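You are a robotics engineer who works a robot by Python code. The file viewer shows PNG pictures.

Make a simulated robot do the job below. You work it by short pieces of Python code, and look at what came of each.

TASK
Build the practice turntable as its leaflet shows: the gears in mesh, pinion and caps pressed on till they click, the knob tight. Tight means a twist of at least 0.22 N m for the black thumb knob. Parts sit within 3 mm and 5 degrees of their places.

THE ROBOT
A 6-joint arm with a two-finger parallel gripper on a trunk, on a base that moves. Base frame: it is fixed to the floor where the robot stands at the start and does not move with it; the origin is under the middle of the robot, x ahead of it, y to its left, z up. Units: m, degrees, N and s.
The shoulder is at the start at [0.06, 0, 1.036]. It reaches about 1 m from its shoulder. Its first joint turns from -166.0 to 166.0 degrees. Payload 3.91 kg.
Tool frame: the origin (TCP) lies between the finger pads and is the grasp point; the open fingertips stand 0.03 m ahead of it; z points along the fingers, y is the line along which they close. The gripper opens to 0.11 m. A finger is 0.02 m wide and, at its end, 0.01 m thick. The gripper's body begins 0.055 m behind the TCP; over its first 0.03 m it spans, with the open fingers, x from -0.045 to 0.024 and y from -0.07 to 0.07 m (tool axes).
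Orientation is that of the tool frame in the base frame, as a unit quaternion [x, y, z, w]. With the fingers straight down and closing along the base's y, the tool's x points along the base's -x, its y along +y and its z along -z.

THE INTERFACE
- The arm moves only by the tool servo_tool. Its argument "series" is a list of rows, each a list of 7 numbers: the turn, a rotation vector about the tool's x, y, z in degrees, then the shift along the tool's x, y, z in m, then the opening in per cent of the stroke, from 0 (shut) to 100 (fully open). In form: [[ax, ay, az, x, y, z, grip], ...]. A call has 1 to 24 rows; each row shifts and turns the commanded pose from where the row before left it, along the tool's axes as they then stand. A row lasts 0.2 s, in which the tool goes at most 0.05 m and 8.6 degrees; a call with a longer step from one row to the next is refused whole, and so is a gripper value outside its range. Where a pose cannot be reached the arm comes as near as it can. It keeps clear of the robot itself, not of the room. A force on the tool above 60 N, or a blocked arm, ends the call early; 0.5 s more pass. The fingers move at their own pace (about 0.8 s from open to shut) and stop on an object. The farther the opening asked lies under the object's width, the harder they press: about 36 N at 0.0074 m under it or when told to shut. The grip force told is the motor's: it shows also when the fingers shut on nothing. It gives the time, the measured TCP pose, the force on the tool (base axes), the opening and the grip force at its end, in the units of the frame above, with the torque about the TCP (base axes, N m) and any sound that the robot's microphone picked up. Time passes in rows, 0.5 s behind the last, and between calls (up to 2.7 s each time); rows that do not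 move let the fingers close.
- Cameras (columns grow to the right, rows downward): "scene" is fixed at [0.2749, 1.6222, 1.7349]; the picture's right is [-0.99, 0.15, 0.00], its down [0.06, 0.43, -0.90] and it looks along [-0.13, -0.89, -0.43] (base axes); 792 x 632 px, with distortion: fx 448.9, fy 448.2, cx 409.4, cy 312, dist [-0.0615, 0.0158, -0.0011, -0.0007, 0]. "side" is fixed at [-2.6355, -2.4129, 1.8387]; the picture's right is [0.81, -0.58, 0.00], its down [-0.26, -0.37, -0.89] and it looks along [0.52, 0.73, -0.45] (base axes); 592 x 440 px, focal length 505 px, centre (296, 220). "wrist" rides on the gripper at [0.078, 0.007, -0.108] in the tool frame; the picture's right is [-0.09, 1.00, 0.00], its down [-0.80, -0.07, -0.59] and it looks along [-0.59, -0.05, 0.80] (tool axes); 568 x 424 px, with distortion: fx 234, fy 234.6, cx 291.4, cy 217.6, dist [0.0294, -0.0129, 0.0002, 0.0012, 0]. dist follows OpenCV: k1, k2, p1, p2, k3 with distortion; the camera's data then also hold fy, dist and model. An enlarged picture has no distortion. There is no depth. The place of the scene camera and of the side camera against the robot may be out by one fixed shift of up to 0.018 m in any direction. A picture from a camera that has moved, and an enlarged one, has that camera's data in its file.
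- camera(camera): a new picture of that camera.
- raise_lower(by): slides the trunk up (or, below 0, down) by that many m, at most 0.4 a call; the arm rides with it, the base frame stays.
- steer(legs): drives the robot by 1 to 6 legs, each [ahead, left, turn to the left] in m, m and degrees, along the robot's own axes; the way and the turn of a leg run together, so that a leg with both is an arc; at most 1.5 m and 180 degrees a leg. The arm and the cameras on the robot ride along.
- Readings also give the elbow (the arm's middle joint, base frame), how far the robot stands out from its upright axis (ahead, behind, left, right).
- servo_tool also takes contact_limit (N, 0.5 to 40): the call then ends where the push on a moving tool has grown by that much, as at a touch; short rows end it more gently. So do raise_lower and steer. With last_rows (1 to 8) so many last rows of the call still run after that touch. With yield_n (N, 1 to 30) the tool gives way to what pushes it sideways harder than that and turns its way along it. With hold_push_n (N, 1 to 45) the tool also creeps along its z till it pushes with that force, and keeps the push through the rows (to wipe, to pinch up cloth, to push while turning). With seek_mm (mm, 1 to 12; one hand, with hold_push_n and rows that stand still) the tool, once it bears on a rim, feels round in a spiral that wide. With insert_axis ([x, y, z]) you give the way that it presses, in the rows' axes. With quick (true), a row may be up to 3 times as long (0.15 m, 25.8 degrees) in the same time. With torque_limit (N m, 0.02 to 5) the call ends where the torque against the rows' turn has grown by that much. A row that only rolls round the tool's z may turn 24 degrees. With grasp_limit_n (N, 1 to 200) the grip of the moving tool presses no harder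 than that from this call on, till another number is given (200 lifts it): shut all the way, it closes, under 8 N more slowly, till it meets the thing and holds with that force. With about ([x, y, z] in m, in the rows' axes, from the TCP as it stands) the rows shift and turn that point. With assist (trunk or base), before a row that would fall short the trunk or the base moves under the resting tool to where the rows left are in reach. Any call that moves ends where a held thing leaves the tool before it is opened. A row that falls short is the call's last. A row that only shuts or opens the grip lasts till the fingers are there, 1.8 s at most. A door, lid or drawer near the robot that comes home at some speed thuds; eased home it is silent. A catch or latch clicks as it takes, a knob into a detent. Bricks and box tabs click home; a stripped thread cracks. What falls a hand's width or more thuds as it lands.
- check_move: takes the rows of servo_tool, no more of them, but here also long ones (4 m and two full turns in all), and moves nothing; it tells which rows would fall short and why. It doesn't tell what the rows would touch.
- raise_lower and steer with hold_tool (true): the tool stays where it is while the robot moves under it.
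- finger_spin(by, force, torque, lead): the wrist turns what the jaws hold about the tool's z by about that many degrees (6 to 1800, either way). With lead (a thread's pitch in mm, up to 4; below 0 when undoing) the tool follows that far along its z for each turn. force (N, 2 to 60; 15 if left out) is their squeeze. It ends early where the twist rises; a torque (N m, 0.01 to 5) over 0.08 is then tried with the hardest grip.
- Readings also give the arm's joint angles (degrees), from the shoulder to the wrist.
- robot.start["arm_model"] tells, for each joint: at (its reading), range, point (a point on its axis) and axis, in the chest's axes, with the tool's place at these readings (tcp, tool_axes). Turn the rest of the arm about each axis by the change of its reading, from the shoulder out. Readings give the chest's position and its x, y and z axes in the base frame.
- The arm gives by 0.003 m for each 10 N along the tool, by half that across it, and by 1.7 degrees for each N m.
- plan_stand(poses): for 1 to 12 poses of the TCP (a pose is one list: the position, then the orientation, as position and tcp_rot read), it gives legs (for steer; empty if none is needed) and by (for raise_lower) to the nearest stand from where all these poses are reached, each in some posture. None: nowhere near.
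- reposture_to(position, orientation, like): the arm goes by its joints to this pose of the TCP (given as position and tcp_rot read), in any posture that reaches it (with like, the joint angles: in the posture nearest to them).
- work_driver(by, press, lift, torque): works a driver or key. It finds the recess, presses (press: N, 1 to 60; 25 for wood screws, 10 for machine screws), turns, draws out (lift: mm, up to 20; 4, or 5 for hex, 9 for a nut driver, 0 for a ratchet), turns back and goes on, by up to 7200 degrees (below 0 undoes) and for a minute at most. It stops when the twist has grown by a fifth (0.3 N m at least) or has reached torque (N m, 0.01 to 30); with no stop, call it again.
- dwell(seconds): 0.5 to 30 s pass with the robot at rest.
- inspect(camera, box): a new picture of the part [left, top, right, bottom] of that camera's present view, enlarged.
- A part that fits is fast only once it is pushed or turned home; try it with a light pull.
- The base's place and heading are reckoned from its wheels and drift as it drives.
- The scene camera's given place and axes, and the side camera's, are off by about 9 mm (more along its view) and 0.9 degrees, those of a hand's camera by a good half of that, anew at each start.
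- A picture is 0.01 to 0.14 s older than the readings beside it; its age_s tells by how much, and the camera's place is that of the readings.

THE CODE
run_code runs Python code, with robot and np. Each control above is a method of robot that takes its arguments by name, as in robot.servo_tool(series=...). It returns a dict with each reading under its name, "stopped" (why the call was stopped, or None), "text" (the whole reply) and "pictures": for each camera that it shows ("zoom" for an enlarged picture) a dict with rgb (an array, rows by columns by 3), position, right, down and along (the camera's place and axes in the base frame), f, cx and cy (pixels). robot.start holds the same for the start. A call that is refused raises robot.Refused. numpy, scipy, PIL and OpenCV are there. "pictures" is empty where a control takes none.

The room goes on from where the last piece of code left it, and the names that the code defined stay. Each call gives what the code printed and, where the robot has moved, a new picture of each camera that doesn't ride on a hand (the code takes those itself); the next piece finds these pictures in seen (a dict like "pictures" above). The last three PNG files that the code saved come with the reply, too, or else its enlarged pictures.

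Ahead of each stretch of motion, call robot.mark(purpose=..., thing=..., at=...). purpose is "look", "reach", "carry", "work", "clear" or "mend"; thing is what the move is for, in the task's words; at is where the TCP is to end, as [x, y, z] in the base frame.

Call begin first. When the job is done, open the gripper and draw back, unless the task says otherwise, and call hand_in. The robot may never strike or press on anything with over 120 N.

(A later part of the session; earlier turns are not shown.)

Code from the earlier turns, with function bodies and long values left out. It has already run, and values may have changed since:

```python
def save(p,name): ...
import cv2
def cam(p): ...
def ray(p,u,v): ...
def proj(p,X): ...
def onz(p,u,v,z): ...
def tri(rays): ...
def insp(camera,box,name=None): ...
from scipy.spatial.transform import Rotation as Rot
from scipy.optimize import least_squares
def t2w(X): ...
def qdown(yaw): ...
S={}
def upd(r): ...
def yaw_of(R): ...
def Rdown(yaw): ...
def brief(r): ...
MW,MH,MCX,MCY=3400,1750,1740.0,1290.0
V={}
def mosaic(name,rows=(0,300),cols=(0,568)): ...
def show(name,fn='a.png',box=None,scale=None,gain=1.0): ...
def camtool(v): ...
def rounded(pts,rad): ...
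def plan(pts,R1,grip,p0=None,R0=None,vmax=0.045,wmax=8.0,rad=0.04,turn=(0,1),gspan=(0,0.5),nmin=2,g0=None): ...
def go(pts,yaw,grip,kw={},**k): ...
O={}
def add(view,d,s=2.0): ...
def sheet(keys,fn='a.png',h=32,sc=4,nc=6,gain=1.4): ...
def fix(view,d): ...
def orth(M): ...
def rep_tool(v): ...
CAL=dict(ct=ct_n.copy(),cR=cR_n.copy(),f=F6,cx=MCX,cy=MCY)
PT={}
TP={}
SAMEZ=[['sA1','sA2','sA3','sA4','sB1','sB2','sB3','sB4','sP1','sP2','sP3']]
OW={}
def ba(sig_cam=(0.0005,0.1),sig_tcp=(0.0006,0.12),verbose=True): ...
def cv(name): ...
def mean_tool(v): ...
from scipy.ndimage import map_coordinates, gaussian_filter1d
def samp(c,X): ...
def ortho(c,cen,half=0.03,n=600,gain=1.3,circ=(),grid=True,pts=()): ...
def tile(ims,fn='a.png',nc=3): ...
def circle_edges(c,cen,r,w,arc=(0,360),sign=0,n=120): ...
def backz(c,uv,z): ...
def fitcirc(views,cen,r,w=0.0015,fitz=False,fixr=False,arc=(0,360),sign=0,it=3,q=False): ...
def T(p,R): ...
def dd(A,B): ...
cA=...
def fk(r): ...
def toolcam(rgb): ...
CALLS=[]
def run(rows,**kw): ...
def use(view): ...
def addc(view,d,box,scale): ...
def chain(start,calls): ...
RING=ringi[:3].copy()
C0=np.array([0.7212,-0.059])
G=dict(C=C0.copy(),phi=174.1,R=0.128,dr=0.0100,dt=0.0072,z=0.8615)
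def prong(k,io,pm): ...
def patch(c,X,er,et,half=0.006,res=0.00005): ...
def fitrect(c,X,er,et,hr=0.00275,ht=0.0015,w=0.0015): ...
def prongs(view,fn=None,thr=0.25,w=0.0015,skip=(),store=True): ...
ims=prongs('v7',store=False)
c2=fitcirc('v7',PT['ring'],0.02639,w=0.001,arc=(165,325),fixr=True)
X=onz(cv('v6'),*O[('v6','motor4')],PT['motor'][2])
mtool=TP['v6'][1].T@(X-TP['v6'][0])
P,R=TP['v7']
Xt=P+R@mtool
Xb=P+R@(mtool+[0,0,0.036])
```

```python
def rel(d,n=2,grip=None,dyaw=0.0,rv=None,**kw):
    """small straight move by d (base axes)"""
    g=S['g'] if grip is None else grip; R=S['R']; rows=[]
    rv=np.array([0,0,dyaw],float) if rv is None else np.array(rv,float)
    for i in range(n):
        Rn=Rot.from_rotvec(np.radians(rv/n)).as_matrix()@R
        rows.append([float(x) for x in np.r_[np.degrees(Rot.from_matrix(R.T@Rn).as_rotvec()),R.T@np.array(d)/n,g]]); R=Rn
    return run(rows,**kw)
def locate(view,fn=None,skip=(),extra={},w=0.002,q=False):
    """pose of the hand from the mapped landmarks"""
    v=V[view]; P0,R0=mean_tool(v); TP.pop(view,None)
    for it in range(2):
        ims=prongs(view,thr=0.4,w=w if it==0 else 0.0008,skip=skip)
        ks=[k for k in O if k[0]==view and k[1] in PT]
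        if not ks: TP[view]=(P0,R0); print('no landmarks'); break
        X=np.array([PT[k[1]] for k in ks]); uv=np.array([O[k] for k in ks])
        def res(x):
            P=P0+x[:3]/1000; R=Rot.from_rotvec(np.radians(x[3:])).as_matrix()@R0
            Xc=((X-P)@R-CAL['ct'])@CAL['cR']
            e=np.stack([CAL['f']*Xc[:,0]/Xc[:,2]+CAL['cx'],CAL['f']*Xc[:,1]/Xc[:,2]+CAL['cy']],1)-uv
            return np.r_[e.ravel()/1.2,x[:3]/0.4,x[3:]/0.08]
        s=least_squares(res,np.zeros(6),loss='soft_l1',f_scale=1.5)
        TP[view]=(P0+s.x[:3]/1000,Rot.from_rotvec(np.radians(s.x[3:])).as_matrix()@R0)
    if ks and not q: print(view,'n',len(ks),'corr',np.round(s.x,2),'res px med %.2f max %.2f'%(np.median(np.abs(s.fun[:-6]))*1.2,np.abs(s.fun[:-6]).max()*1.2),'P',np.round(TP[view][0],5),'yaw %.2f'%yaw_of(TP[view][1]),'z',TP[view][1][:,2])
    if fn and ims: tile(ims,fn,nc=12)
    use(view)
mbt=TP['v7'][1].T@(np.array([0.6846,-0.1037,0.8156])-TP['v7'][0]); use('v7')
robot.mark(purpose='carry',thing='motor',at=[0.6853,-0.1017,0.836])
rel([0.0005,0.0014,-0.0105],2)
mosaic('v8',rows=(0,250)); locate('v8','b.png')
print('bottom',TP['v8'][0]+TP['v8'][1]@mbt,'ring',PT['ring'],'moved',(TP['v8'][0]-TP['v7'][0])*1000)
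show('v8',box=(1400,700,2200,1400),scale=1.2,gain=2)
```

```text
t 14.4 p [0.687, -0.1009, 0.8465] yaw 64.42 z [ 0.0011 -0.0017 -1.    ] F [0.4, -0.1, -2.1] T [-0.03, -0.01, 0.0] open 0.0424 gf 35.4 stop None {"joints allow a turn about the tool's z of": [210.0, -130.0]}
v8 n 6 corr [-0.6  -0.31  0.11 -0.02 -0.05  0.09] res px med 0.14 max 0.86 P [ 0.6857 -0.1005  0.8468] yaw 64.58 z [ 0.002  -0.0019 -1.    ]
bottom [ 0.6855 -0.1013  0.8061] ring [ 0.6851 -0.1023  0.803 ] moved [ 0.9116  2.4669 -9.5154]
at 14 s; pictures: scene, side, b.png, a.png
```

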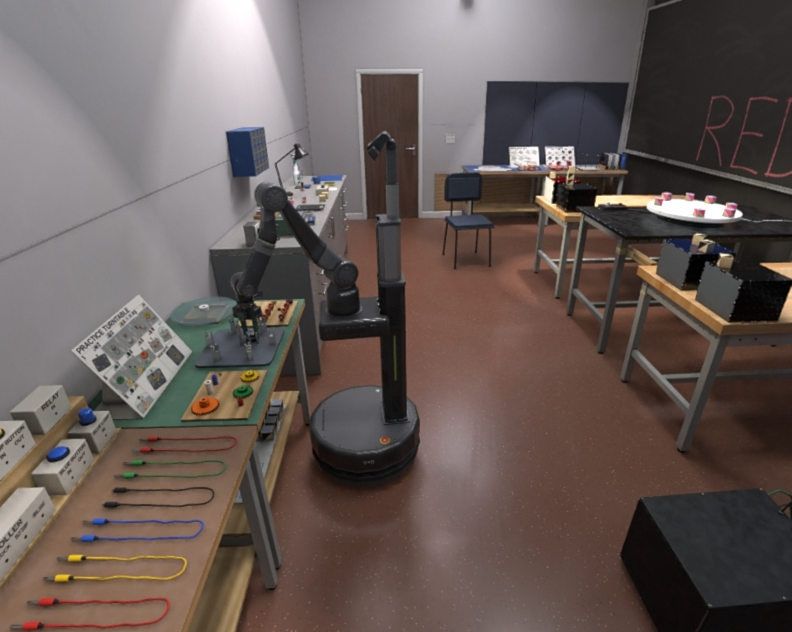

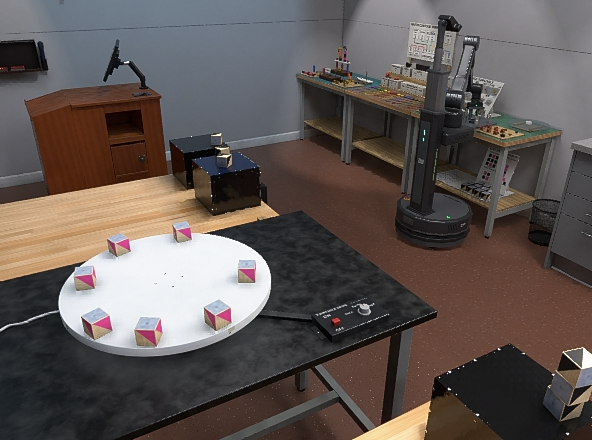

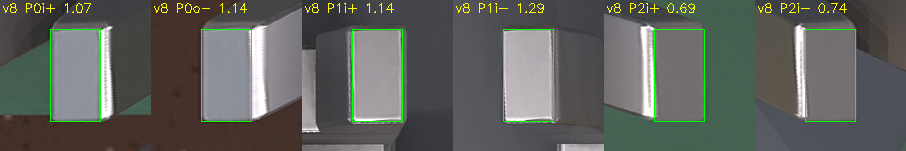

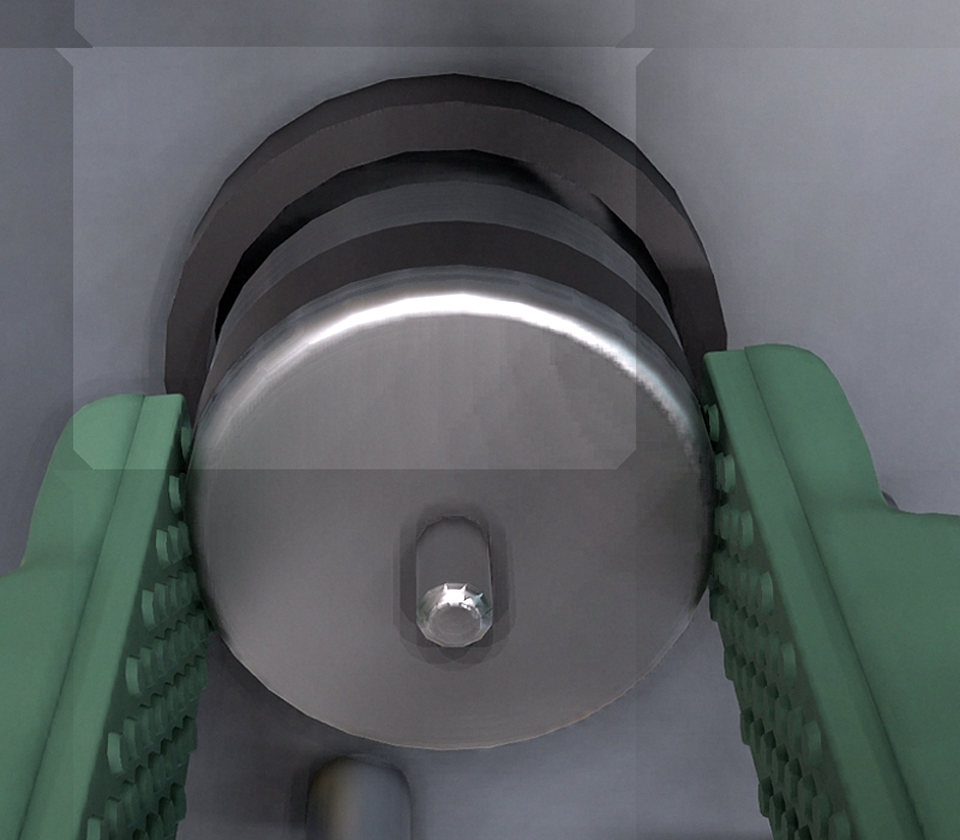

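```python
def rows_for(ds,grip=None):
    g=S['g'] if grip is None else grip
    return [[0.0,0.0,0.0]+[float(x) for x in S['R'].T@np.array(d,float)]+[g] for d in ds]
r=run(rows_for([[-0.0004,-0.0009,-0.001],[0,0,-0.002],[0,0,-0.002],[0,0,-0.003],[0,0,-0.003],[0,0,-0.002]]),contact_limit=6)
print(r['text'])
mosaic('v9',rows=(0,280)); locate('v9','b.png')
print('bottom',TP['v9'][0]+TP['v9'][1]@mbt,'ring',PT['ring'],'moved',(TP['v9'][0]-TP['v8'][0])*1000)
show('v9',box=(1400,700,2200,1400),scale=1.2,gain=2)
```

```text
t 16.0 p [0.686, -0.1009, 0.8341] yaw 64.52 z [ 0.0028 -0.0006 -1.    ] F [0.9, 0.6, 2.6] T [0.07, -0.02, 0.0] open 0.0424 gf 36.5 stop None {"joints allow a turn about the tool's z of": [210.0, -130.0]}
time_s: 16.0
position: [0.686, -0.1009, 0.8341]
tcp_rot: [-0.534, 0.846, -0.001, 0.001]
force: [0.9, 0.6, 2.6]
wrist_torque: [0.07, -0.02, 0.0]
opening: 0.0424
grip_force: 36.5
joint angles: [-24.4, 44.4, 0.0, 106.3, -0.1, 29.0, -40.3]
elbow: [0.5355, -0.0952, 1.3809]
joints allow a turn about the tool's z of: [210.0, -130.0]
trunk travel left (down, up): [-0.451, 0.089]
robot x, y, heading: [0.2343, -0.2036, -0.3]
stands out: [0.511, 0.28, 0.28, 0.28]
chest position: [0.2363, -0.2026, 1.0368]
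chest axes: [[1.0, -0.0055, -0.001], [0.0055, 1.0, -0.0007], [0.001, 0.0006, 1.0]]
v9 n 4 corr [-0.32 -0.28  0.49 -0.02 -0.03  0.05] res px med 0.59 max 1.25 P [ 0.6849 -0.1016  0.8349] yaw 64.63 z [ 0.0024  0.0002 -1.    ]
bottom [ 0.6847 -0.1022  0.7942] ring [ 0.6851 -0.1023  0.803 ] moved [ -0.8079  -1.0199 -11.863 ]
at 16 s; pictures: scene, side, b.png, a.png
```

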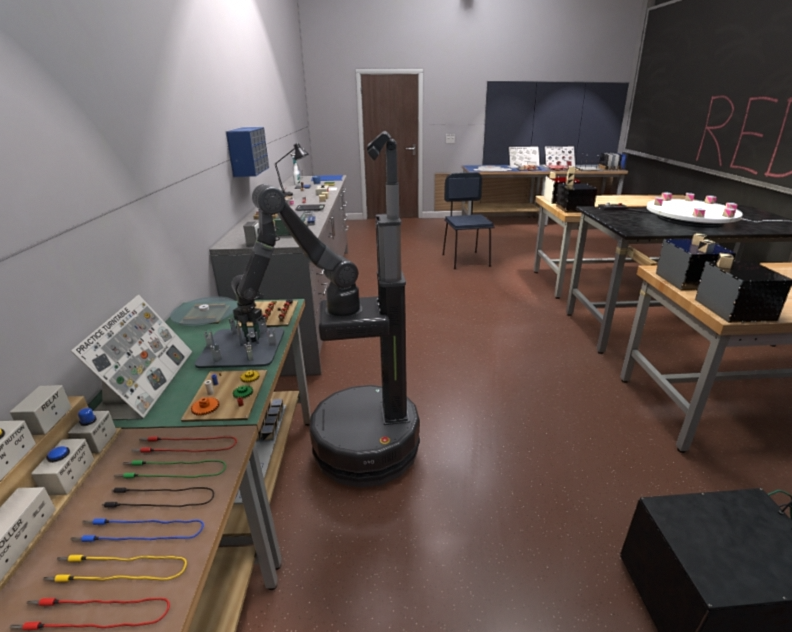

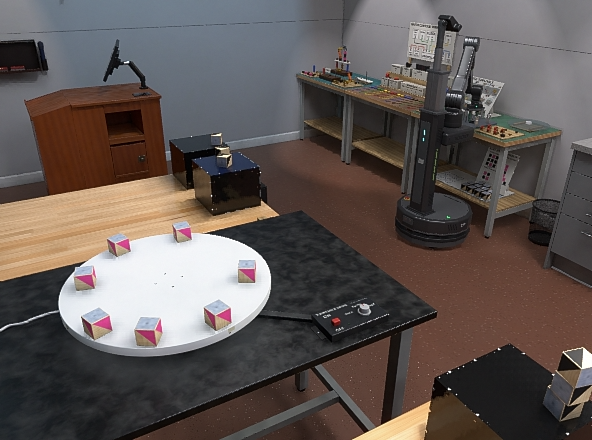

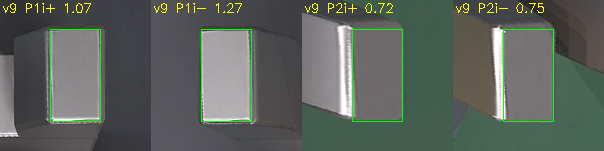

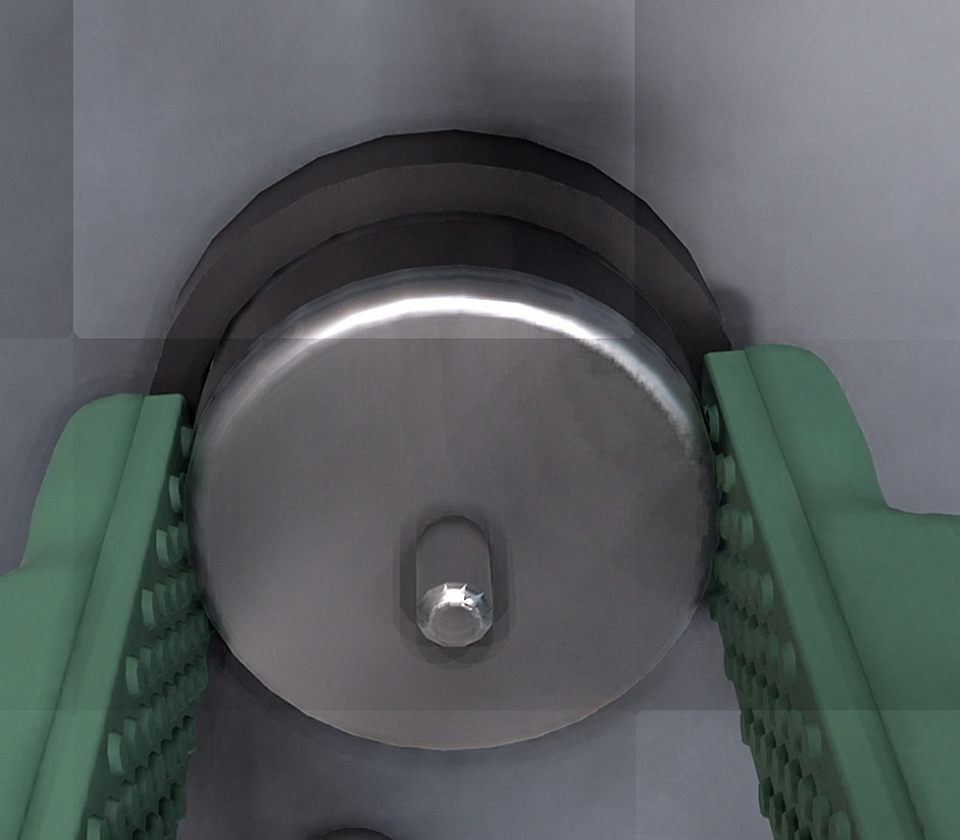

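```python
def gearphase(view,cen,N,rs=None,arc=(0,360),ref_r=None,tol=0.05,q=False):
    c=cv(view) if isinstance(view,str) else view
    rp=N*0.00125; rs=np.linspace(rp-0.0008,rp+0.0015,8) if rs is None else rs
    pitch=360/N; a0,a1=arc; a1=a0+np.floor((a1-a0)/pitch+1e-6)*pitch
    th=np.radians(np.arange(a0,a1,0.1))
    ring=lambda r:samp(c,np.stack([cen[0]+r*np.cos(th),cen[1]+r*np.sin(th),np.full_like(th,cen[2])],-1))
    ref=ring(rp-0.0042 if ref_r is None else ref_r); ref=gaussian_filter1d(ref,15,axis=0,mode='nearest')
    m=np.mean([np.exp(-(np.linalg.norm(ring(r)-ref,axis=1)/(np.linalg.norm(ref,axis=1)+1)/tol)**2) for r in rs],0)
    z=(m*np.exp(1j*N*th)).mean(); ph=np.degrees(np.angle(z))/N%pitch
    if not q: print('tooth at %.2f (pitch %.2f) strength %.2f'%(ph,pitch,abs(z)))
    return ph
def teeth(cen,N,ph): 
    r=N*0.00125+0.0015; a=np.radians(ph+np.arange(N)*360/N); return list(zip(cen[0]+r*np.cos(a),cen[1]+r*np.sin(a)))
pin=fitcirc(['v2','v3','v4'],PT['pinion'],0.0032,w=0.0006,fitz=True)
ph=[gearphase(v,pin,12) for v in ('v2','v4')]
tile([ortho(v,pin[:3],0.025,circ=[(pin[0],pin[1],0.0175),(pin[0],pin[1],pin[3])],pts=teeth(pin,12,ph[1])) for v in ('v2','v4')]+[ortho('v2',[pin[0],pin[1],0.7905],0.025,circ=[(pin[0],pin[1],0.0175)],pts=teeth(pin,12,ph[1]))])
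```

```text
circle [ 0.7159 -0.3636  0.8011] r mm 3.25 med res 0.040 n 360
tooth at 10.61 (pitch 30.00) strength 0.21
tooth at 10.69 (pitch 30.00) strength 0.15
at 16 s; pictures: a.png
```

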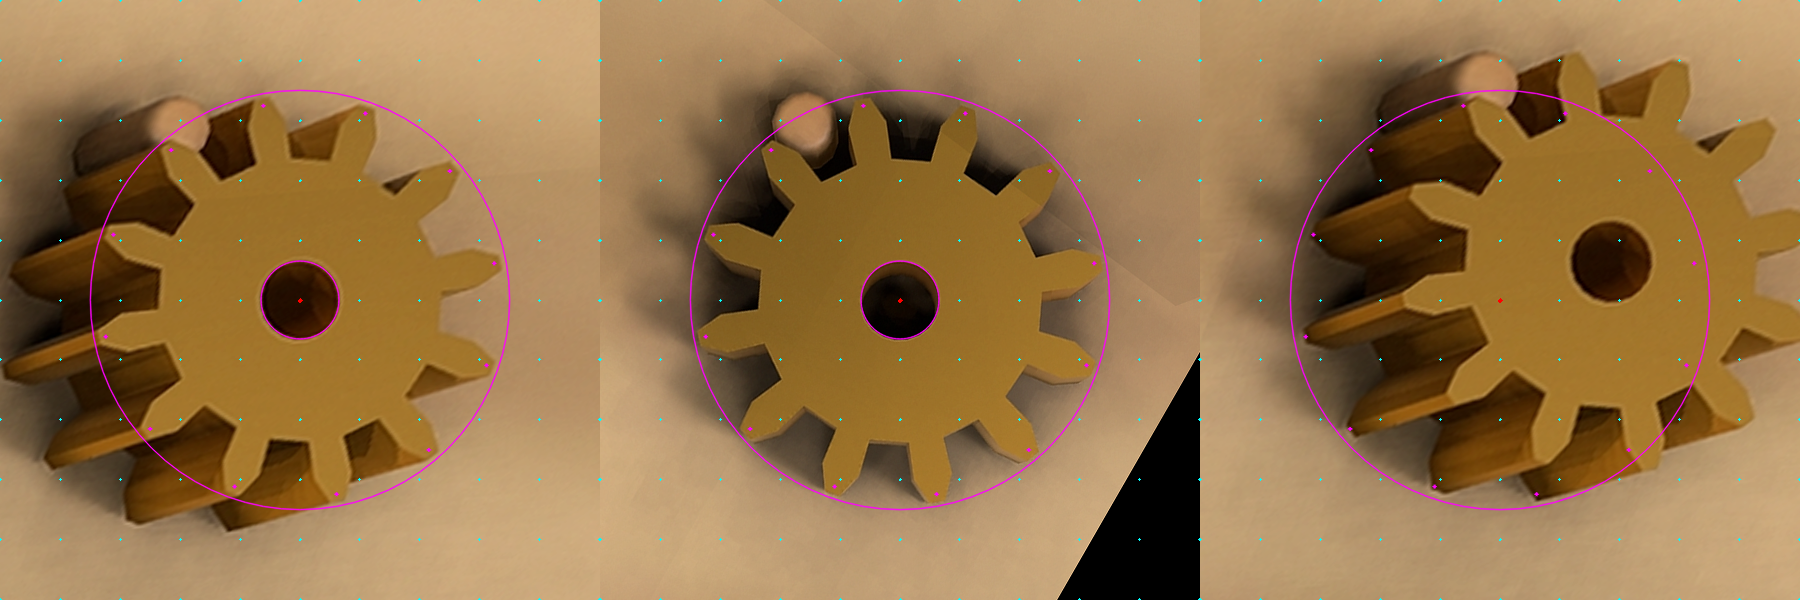

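```python
robot.mark(purpose='clear',thing='motor',at=[0.685,-0.102,0.90])
run([[0,0,0,0,0,0,48]])
use('v9')
robot.mark(purpose='reach',thing='pinion',at=[0.7159,-0.3636,0.8215])
r=go([[0.6849,-0.1016,0.915],[0.7159,-0.3636,0.915],[0.7159,-0.3636,0.845]],55.65,42,rad=0.04,turn=(0.2,0.7),gspan=(0.3,1),vmax=0.04)
mosaic('v10',rows=(20,280),cols=(130,480)); show('v10',box=(700,100,2900,1650),scale=0.6)
```

```text
t 16.8 p [0.6851, -0.102, 0.8312] yaw 65.00 z [ 0.  0. -1.] F [-0.6, 0.6, 0.2] T [0.01, 0.0, 0.01] open 0.0524 gf 0.0 stop None {'mean force': [0.67, 0.76, 2.37], "joints allow a turn about the tool's z of": [210.0, -130.0]}
t 19.6 p [0.7193, -0.3618, 0.844] yaw 56.05 z [-0.0035 -0.0019 -1.    ] F [0.0, -0.5, 0.6] T [0.04, -0.02, 0.0] open 0.0465 gf 0.1 stop None {"joints allow a turn about the tool's z of": [240.0, -100.0]}
 rows 12 miss mm [ 3.4  1.8 -1. ]
at 20 s; pictures: scene, side, a.png
```

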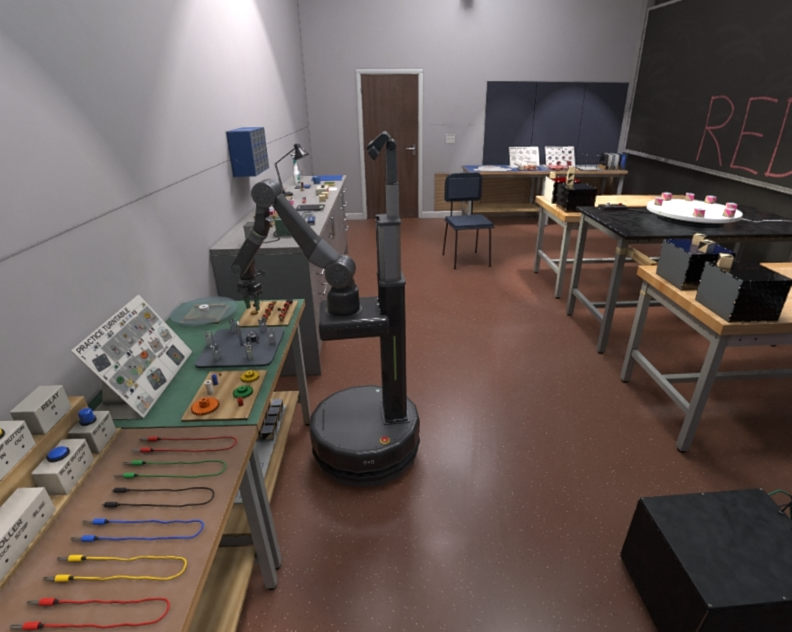

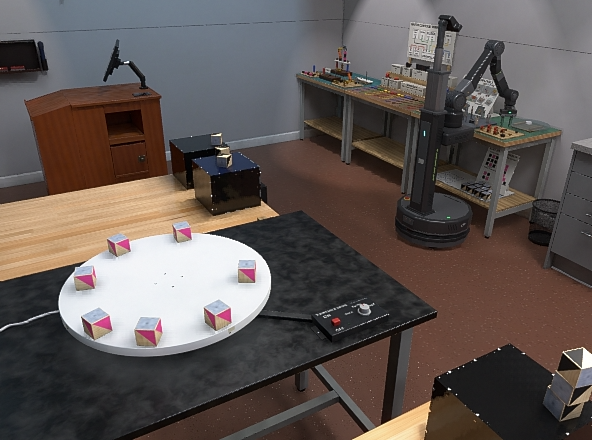

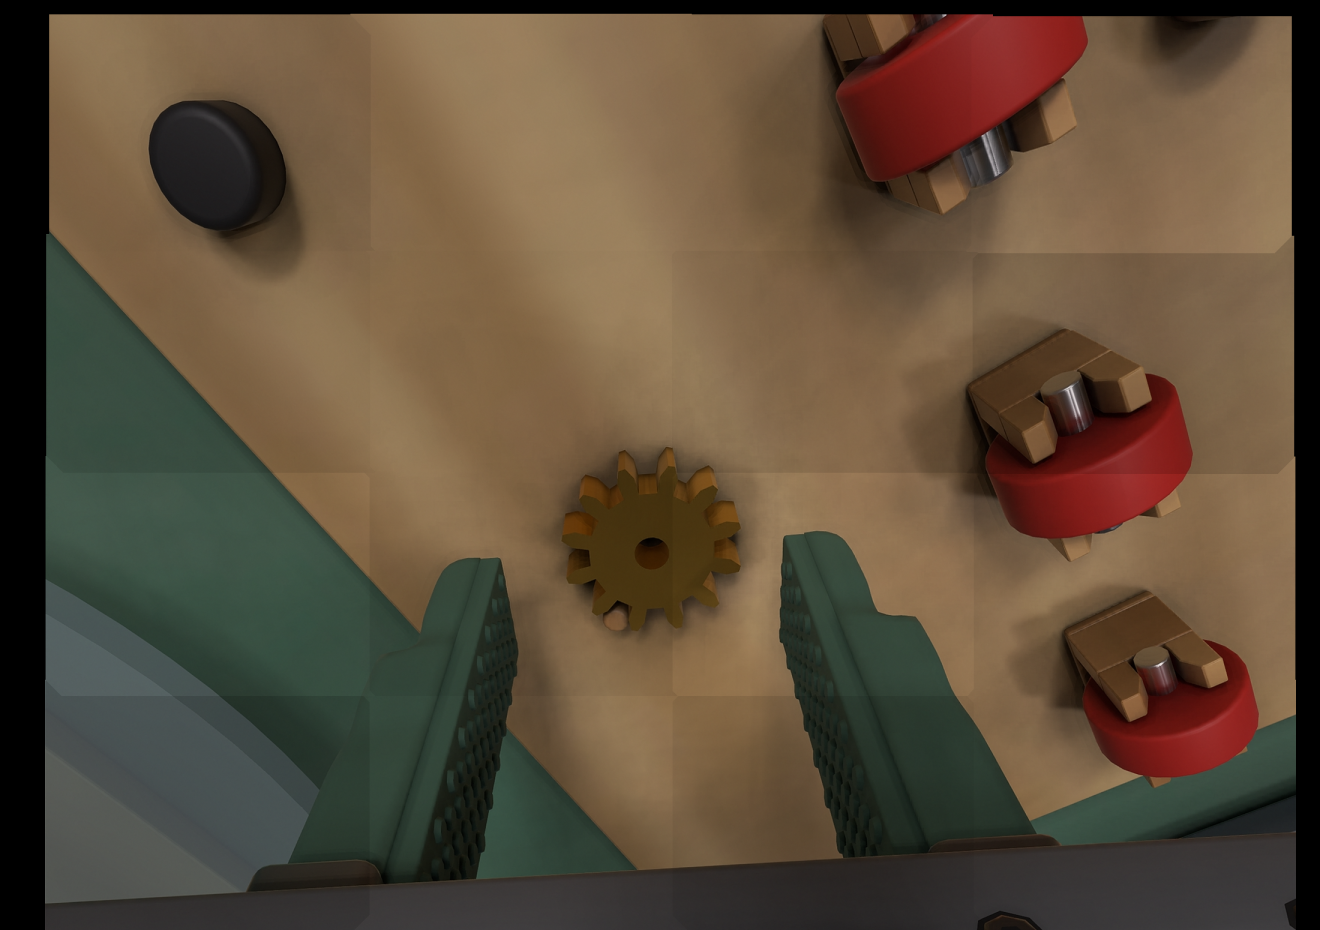

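```python
ZT=0.791
def locate0(view):
    TP[view]=mean_tool(V[view]); use(view)
locate0('v10')
c=fitcirc('v10',[0.7159,-0.3636,0.8011],0.00325,w=0.0012,fixr=True); ph=gearphase('v10',c,12)
print(TP['v10'][0],yaw_of(TP['v10'][1]))
print('A',dd(T(*TP['v10']),chain(cA,CALLS)[-1]))
tile([ortho('v10',c[:3],0.025,circ=[(c[0],c[1],0.017),(c[0],c[1],c[3])],pts=teeth(c,12,ph))])
```

```text
circle [ 0.7165 -0.3636  0.8011] r mm 3.25 med res 0.001 n 120
tooth at 10.33 (pitch 30.00) strength 0.12
[ 0.7192 -0.3628  0.8441] 56.06493931005248
A (array([ 1.98, -0.2 , -1.78]), array([0.16, 0.23, 0.14]))
at 20 s; pictures: a.png
```

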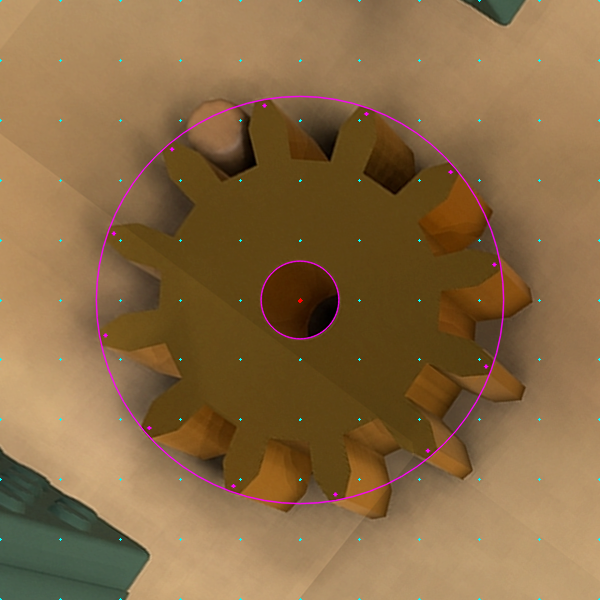

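```python
robot.mark(purpose='reach',thing='pinion',at=[0.7162,-0.3636,0.8225])
rows=rows_for([[-0.0015,-0.0002,-0.009],[0,0,-0.008],[0,0,-0.004],[0,0,-0.0012],[0,0,0]]); rows[0][2]=0.6
r=run(rows)
mosaic('v11',rows=(110,250),cols=(210,390)); locate0('v11')
c=fitcirc('v11',[0.7163,-0.3636,0.8011],0.00325,w=0.0012,fixr=True); ph=gearphase('v11',c,12)
print(TP['v11'][0],yaw_of(TP['v11'][1]),'in tool',TP['v11'][1].T@(c[:3]-TP['v11'][0]))
print('A',dd(T(*TP['v11']),chain(cA,CALLS)[-1]))
show('v11',box=(1400,800,2200,1400),scale=1.0,gain=1.5)
```

```text
t 20.7 p [0.7155, -0.3645, 0.8209] yaw 55.44 z [-0.0071 -0.0037 -1.    ] F [0.7, -0.5, -0.7] T [-0.04, 0.02, 0.01] open 0.0465 gf 0.1 stop None {"joints allow a turn about the tool's z of": [240.0, -100.0]}
circle [ 0.7163 -0.3641  0.8011] r mm 3.25 med res 0.001 n 120
tooth at 10.53 (pitch 30.00) strength 0.17
[ 0.716  -0.3639  0.8217] 55.498584026423046 in tool [-0.0001 -0.0004  0.0206]
A (array([ 0.26, -0.97, -2.05]), array([0.1 , 0.41, 0.17]))
at 21 s; pictures: scene, side, a.png
```

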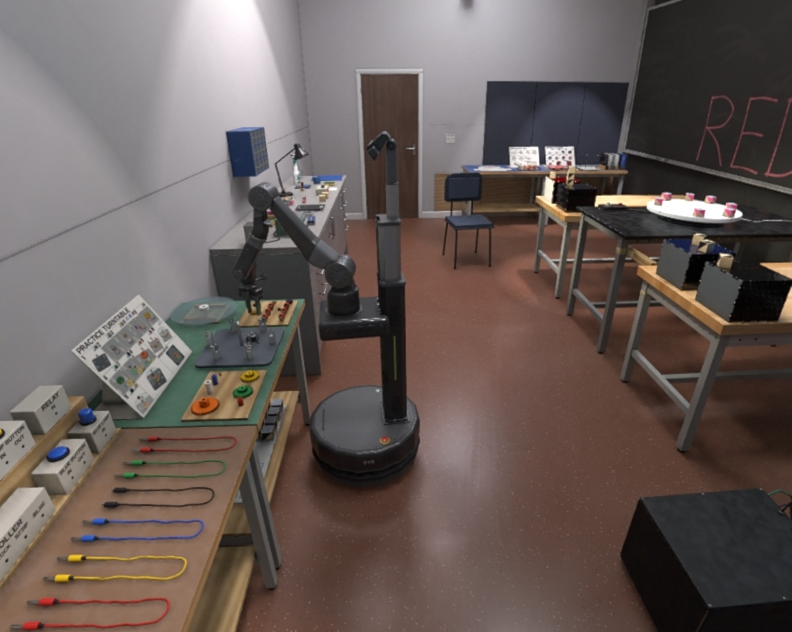

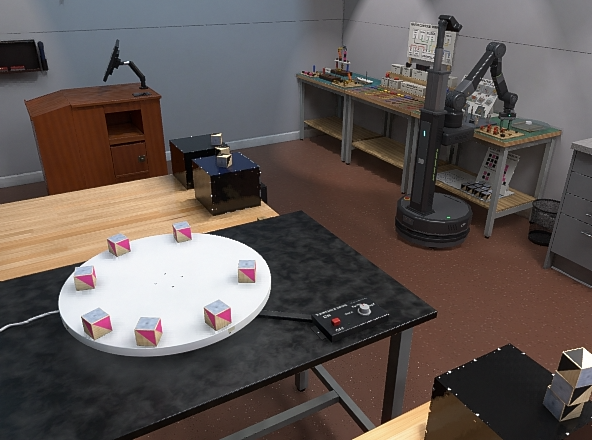

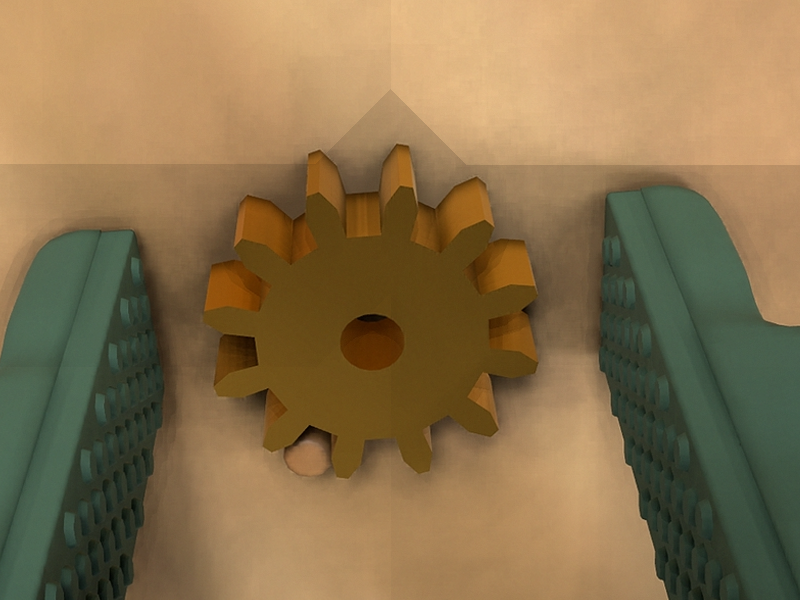

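```python
def plan(pts,R1,grip,p0=None,R0=None,vmax=0.04,wmax=8.0,rad=0.04,turn=(0,1),gspan=(0,0.5),nmin=2,g0=None,soft=True):
    """rows for a smooth path through pts; the turn and the grip change run on the way"""
    p0=S['p'] if p0 is None else p0; R0=S['R'] if R0 is None else R0
    g0=S.get('g',100) if g0 is None else g0
    path=rounded([p0]+list(pts),rad); s=np.r_[0,np.cumsum(np.linalg.norm(np.diff(path,axis=0),axis=1))]; L=max(s[-1],1e-9)
    if isinstance(R1,tuple): dy=R1[1]; R1=Rdown(R1[0]) if np.isscalar(R1[0]) else R1[0]
    else: dy=None
    if dy is None: rv=Rot.from_matrix(R1@R0.T).as_rotvec(); ang=np.degrees(np.linalg.norm(rv)); Rf=lambda a: Rot.from_rotvec(rv*a).as_matrix()@R0
    else:
        Rz=Rot.from_euler('z',dy,degrees=True).as_matrix(); rv=Rot.from_matrix(R1@(Rz@R0).T).as_rotvec(); ang=abs(dy)+np.degrees(np.linalg.norm(rv))
        Rf=lambda a: Rot.from_rotvec(rv*a).as_matrix()@Rot.from_euler('z',dy*a,degrees=True).as_matrix()@R0
    u=np.linspace(0,1,2001); a=np.clip((u-turn[0])/(turn[1]-turn[0]),0,1)
    cost=np.r_[0,np.cumsum(np.maximum(np.diff(u)*L/vmax,np.diff(a)*ang/wmax))]
    n=nmin
    while True:
        wgt=np.ones(n)
        if n>=6 and soft: wgt[:2]=[0.35,0.75]; wgt[-4:]=[0.75,0.5,0.27,0.08]
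        elif n>=4: wgt[0]=0.55; wgt[-1]=0.2; wgt[-2]=0.6
        elif soft: n+=1; continue
        if wgt.sum()>=cost[-1] and (not soft or n>=6 or cost[-1]<1.5): break
        n+=1
    cs=np.cumsum(wgt)/wgt.sum()*cost[-1]; us=np.interp(cs,cost,u)
    rows=[]; pp,RR=p0,R0
    for uu in us:
        p=np.array([np.interp(uu*L,s,path[:,i]) for i in range(3)]); R=Rf(np.clip((uu-turn[0])/(turn[1]-turn[0]),0,1))
        g=grip if uu>=gspan[0] else g0
        rows.append([float(x) for x in np.r_[np.degrees(Rot.from_matrix(RR.T@R).as_rotvec()),RR.T@(p-pp),g]]); pp,RR=p,R
    return rows
robot.mark(purpose='reach',thing='pinion',at=[0.716,-0.364,0.822])
r=run([[0,0,0,0,-0.0003,0,0]])
mosaic('v12',rows=(130,230),cols=(245,345)); locate0('v12')
c=fitcirc('v12',[0.7163,-0.3638,0.8011],0.00325,w=0.0012,fixr=True); ph=gearphase('v12',c,12)
pt=TP['v12'][1].T@(c[:3]-TP['v12'][0]); print('in tool',pt,TP['v12'][0],TP['v12'][1][:,2])
assert 0.029<r['opening']<0.035
robot.mark(purpose='carry',thing='pinion',at=[0.685,-0.1023,0.868])
r=go([[0.716,-0.3639,0.92],[0.685,-0.1023,0.92],[0.685,-0.1023,0.868]],55.5,0,rad=0.04)
mosaic('v13',rows=(0,270)); locate('v13','b.png'); show('v13')
print('A',dd(T(*TP['v13']),chain(cA,CALLS)[-1]))
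```

```text
t 21.7 p [0.7152, -0.3649, 0.8213] yaw 55.44 z [-0.0008 -0.0027 -1.    ] F [1.4, 0.6, 1.9] T [0.01, 0.04, 0.01] open 0.0319 gf 35.9 stop None {"joints allow a turn about the tool's z of": [240.0, -100.0]}
circle [ 0.7156 -0.3645  0.8011] r mm 3.25 med res 0.001 n 120
tooth at 10.43 (pitch 30.00) strength 0.11
in tool [-0.0004  0.      0.0206] [ 0.7154 -0.3647  0.8217] [-0.0008 -0.0024 -1.    ]
t 24.6 p [0.6876, -0.1011, 0.8676] yaw 55.44 z [-0.0018 -0.0009 -1.    ] F [-0.3, 0.7, -0.8] T [0.01, -0.05, 0.02] open 0.0319 gf 36.5 stop None {"joints allow a turn about the tool's z of": [200.0, -140.0]}
 rows 13 miss mm [ 2.6  1.2 -0.4]
v13 n 10 corr [-0.77 -0.71  0.82 -0.01 -0.02  0.  ] res px med 0.21 max 0.90 P [ 0.6865 -0.1017  0.868 ] yaw 55.47 z [-0.0007 -0.0016 -1.    ]
A (array([ 0.01, -1.31, -1.17]), array([0.08, 0.13, 0.17]))
at 25 s; pictures: scene, side, b.png, a.png
```

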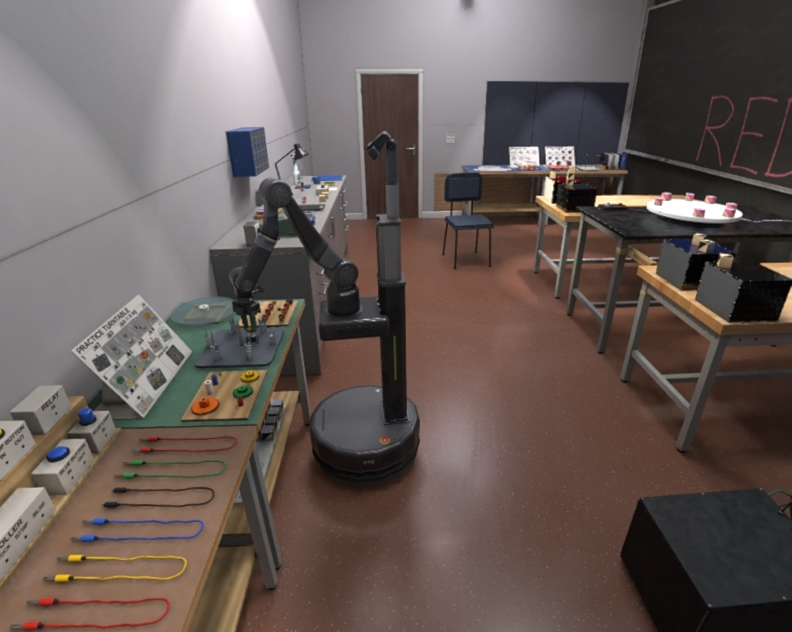

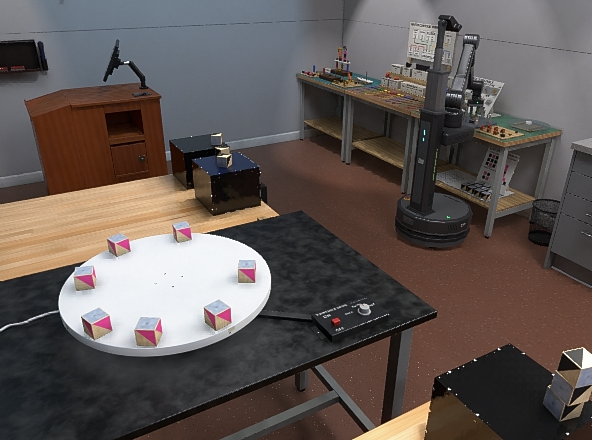

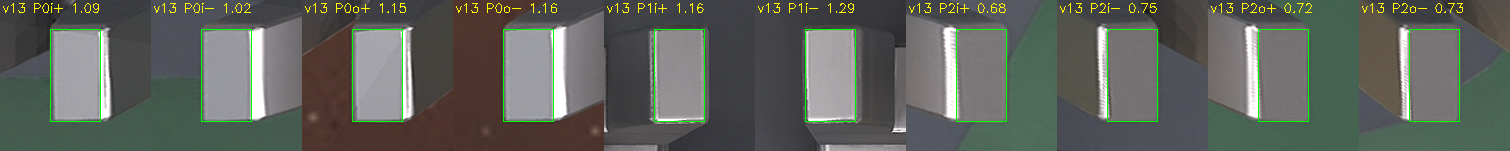

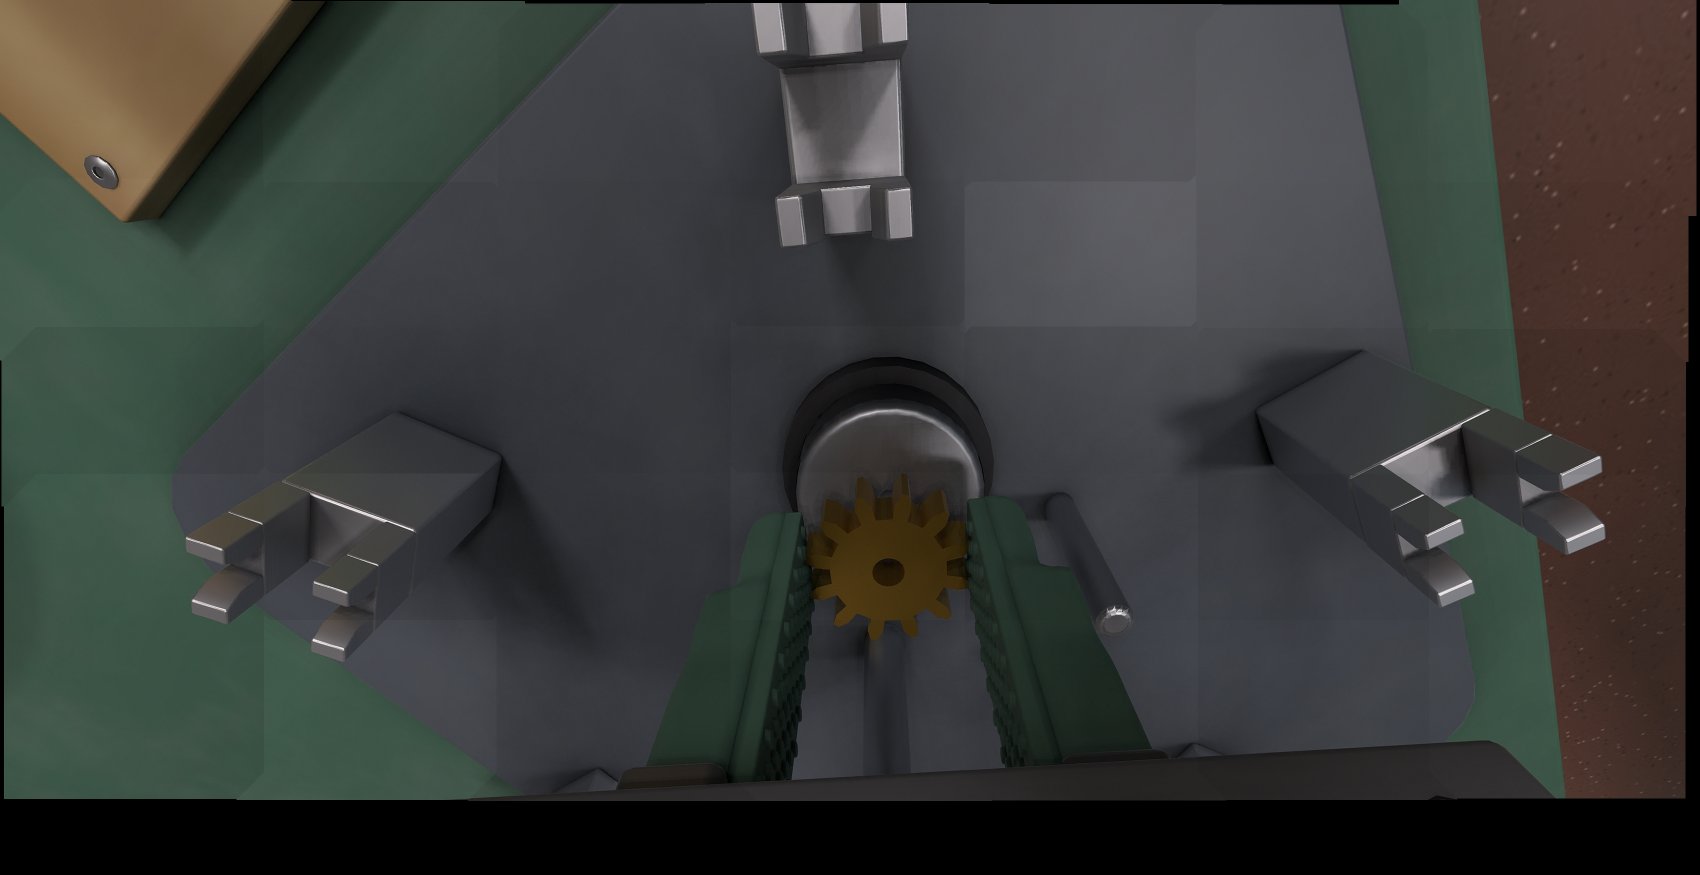

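```python
def tcv(view): return toolcam(V[view]['rgb'])
c12=fitcirc(tcv('v12'),pt,0.00325,w=0.0008,fixr=True); c13=fitcirc(tcv('v13'),pt,0.00325,w=0.0008,fixr=True)
P,R=TP['v13']; pb=c13[:3]+[0,0,0.010]; print('bore bottom',P+R@pb,'ring',PT['ring'])
# motor: top edge of the black band, its height from the first views
b2=fitcirc(['v2','v3'],[PT['motor'][0],PT['motor'][1],0.808],0.0221,w=0.0008,fitz=True,arc=[(110,190),(150,210)])
for z in (b2[2]+0.0041,):
    m=fitcirc('v13',[0.685,-0.1023,z],b2[3],w=0.0008,fixr=True,arc=(185,285))
tile([ortho('v13',[0.685,-0.1023,b2[2]+0.0041],0.03,800,gain=2.2,circ=[(0.685,-0.1023,0.0221)]),ortho('v2',b2[:3],0.03,800,circ=[(b2[0],b2[1],b2[3])])])
print(PT['motor'])
```

```text
circle [-0.0004  0.      0.0206] r mm 3.25 med res 0.006 n 120
circle [-0.0004  0.      0.0206] r mm 3.25 med res 0.002 n 120
bore bottom [ 0.6867 -0.1014  0.8375] ring [ 0.6851 -0.1023  0.803 ]
circle [ 0.7325 -0.2872  0.8111] r mm 22.37 med res 0.018 n 185
circle [ 0.6846 -0.1025  0.8152] r mm 22.37 med res 0.073 n 119
[ 0.7328 -0.2873  0.8257]
at 25 s; pictures: a.png
```

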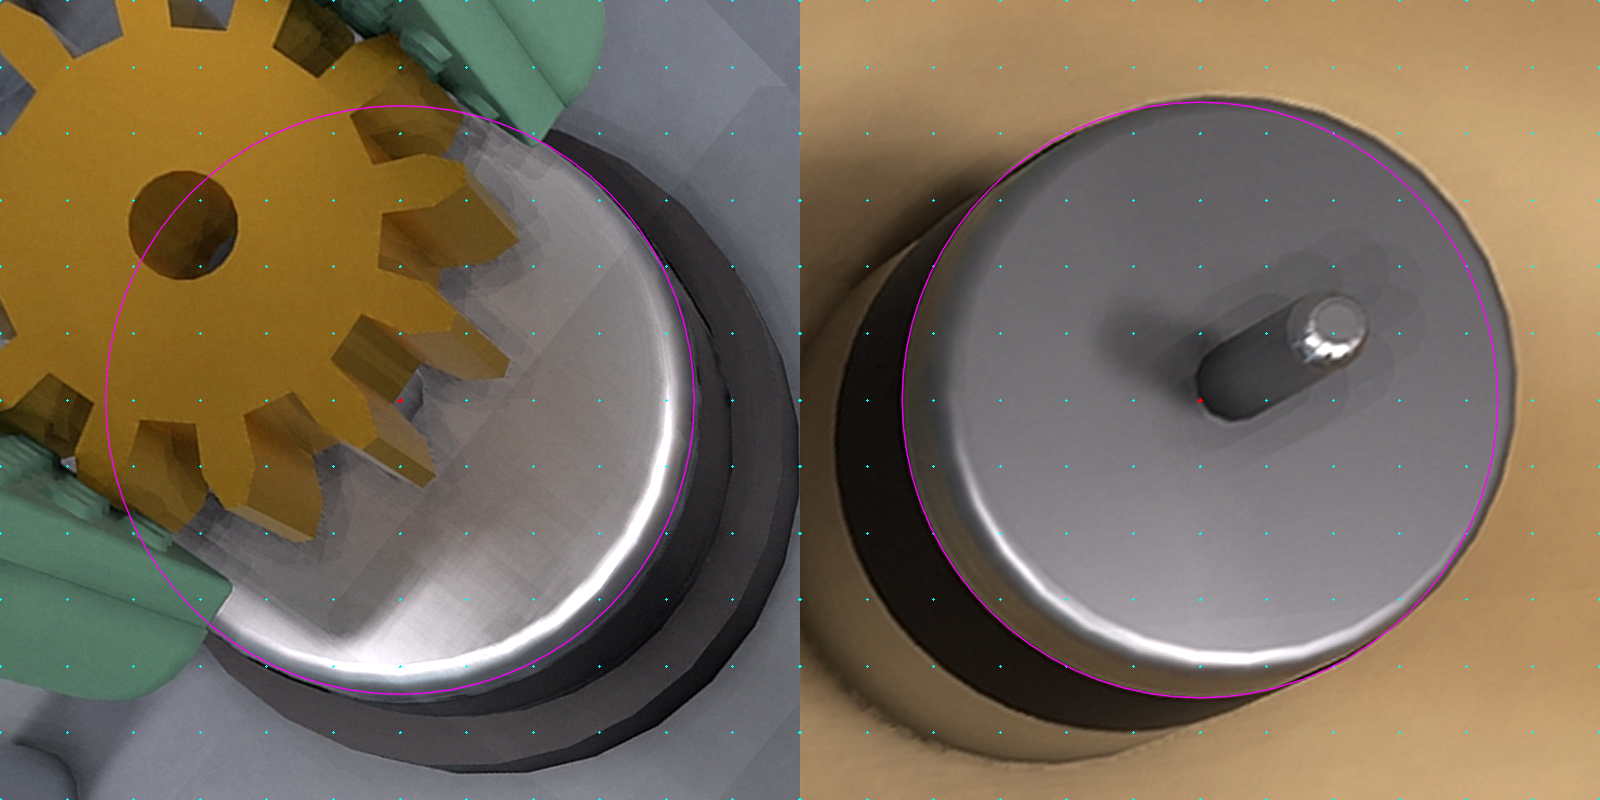

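```python
robot.mark(purpose='carry',thing='pinion',at=[0.6849,-0.1025,0.851])
r=run(rows_for([[-0.0017,-0.0009,-0.003],[0,0,-0.0025],[0,0,-0.0025],[0,0,-0.003],[0,0,-0.003],[0,0,-0.003],[0,0,-0.003]]),contact_limit=6)
mosaic('v14',rows=(0,270)); locate('v14'); show('v14',box=(1400,700,2200,1400),scale=1.2,gain=2)
P,R=TP['v14']; c14=fitcirc(tcv('v14'),pt,0.00325,w=0.0008,fixr=True); print('bore bottom',P+R@pb)
print('A',dd(T(*TP['v14']),chain(cA,CALLS)[-1]))
```

```text
t 26.7 p [0.6853, -0.1029, 0.8506] yaw 55.44 z [ 0.0009 -0.0018 -1.    ] F [1.4, -1.4, -0.6] T [-0.06, -0.03, -0.03] open 0.0319 gf 35.7 stop stopped in row 7: the force on the tool changed by as much as was asked; the commanded pose now lies on the row's line, as far along as the tool got {"joints allow a turn about the tool's z of": [200.0, -140.0], 'heard': 'snap', 'stopped in row 7': "the force on the tool changed by as much as was asked; the commanded pose now lies on the row's line, as far along as the tool got"}
v14 n 8 corr [-0.44 -0.02  1.72 -0.01 -0.03 -0.  ] res px med 0.40 max 1.27 P [ 0.6842 -0.1023  0.852 ] yaw 55.47 z [ 0.0009 -0.0021 -1.    ]
circle [-0.0004  0.      0.0206] r mm 3.25 med res 0.001 n 115
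bore bottom [ 0.6845 -0.102   0.8214]
A (array([-0.58, -1.  ,  2.79]), array([0.05, 0.04, 0.17]))
at 27 s; pictures: scene, side, a.png
```

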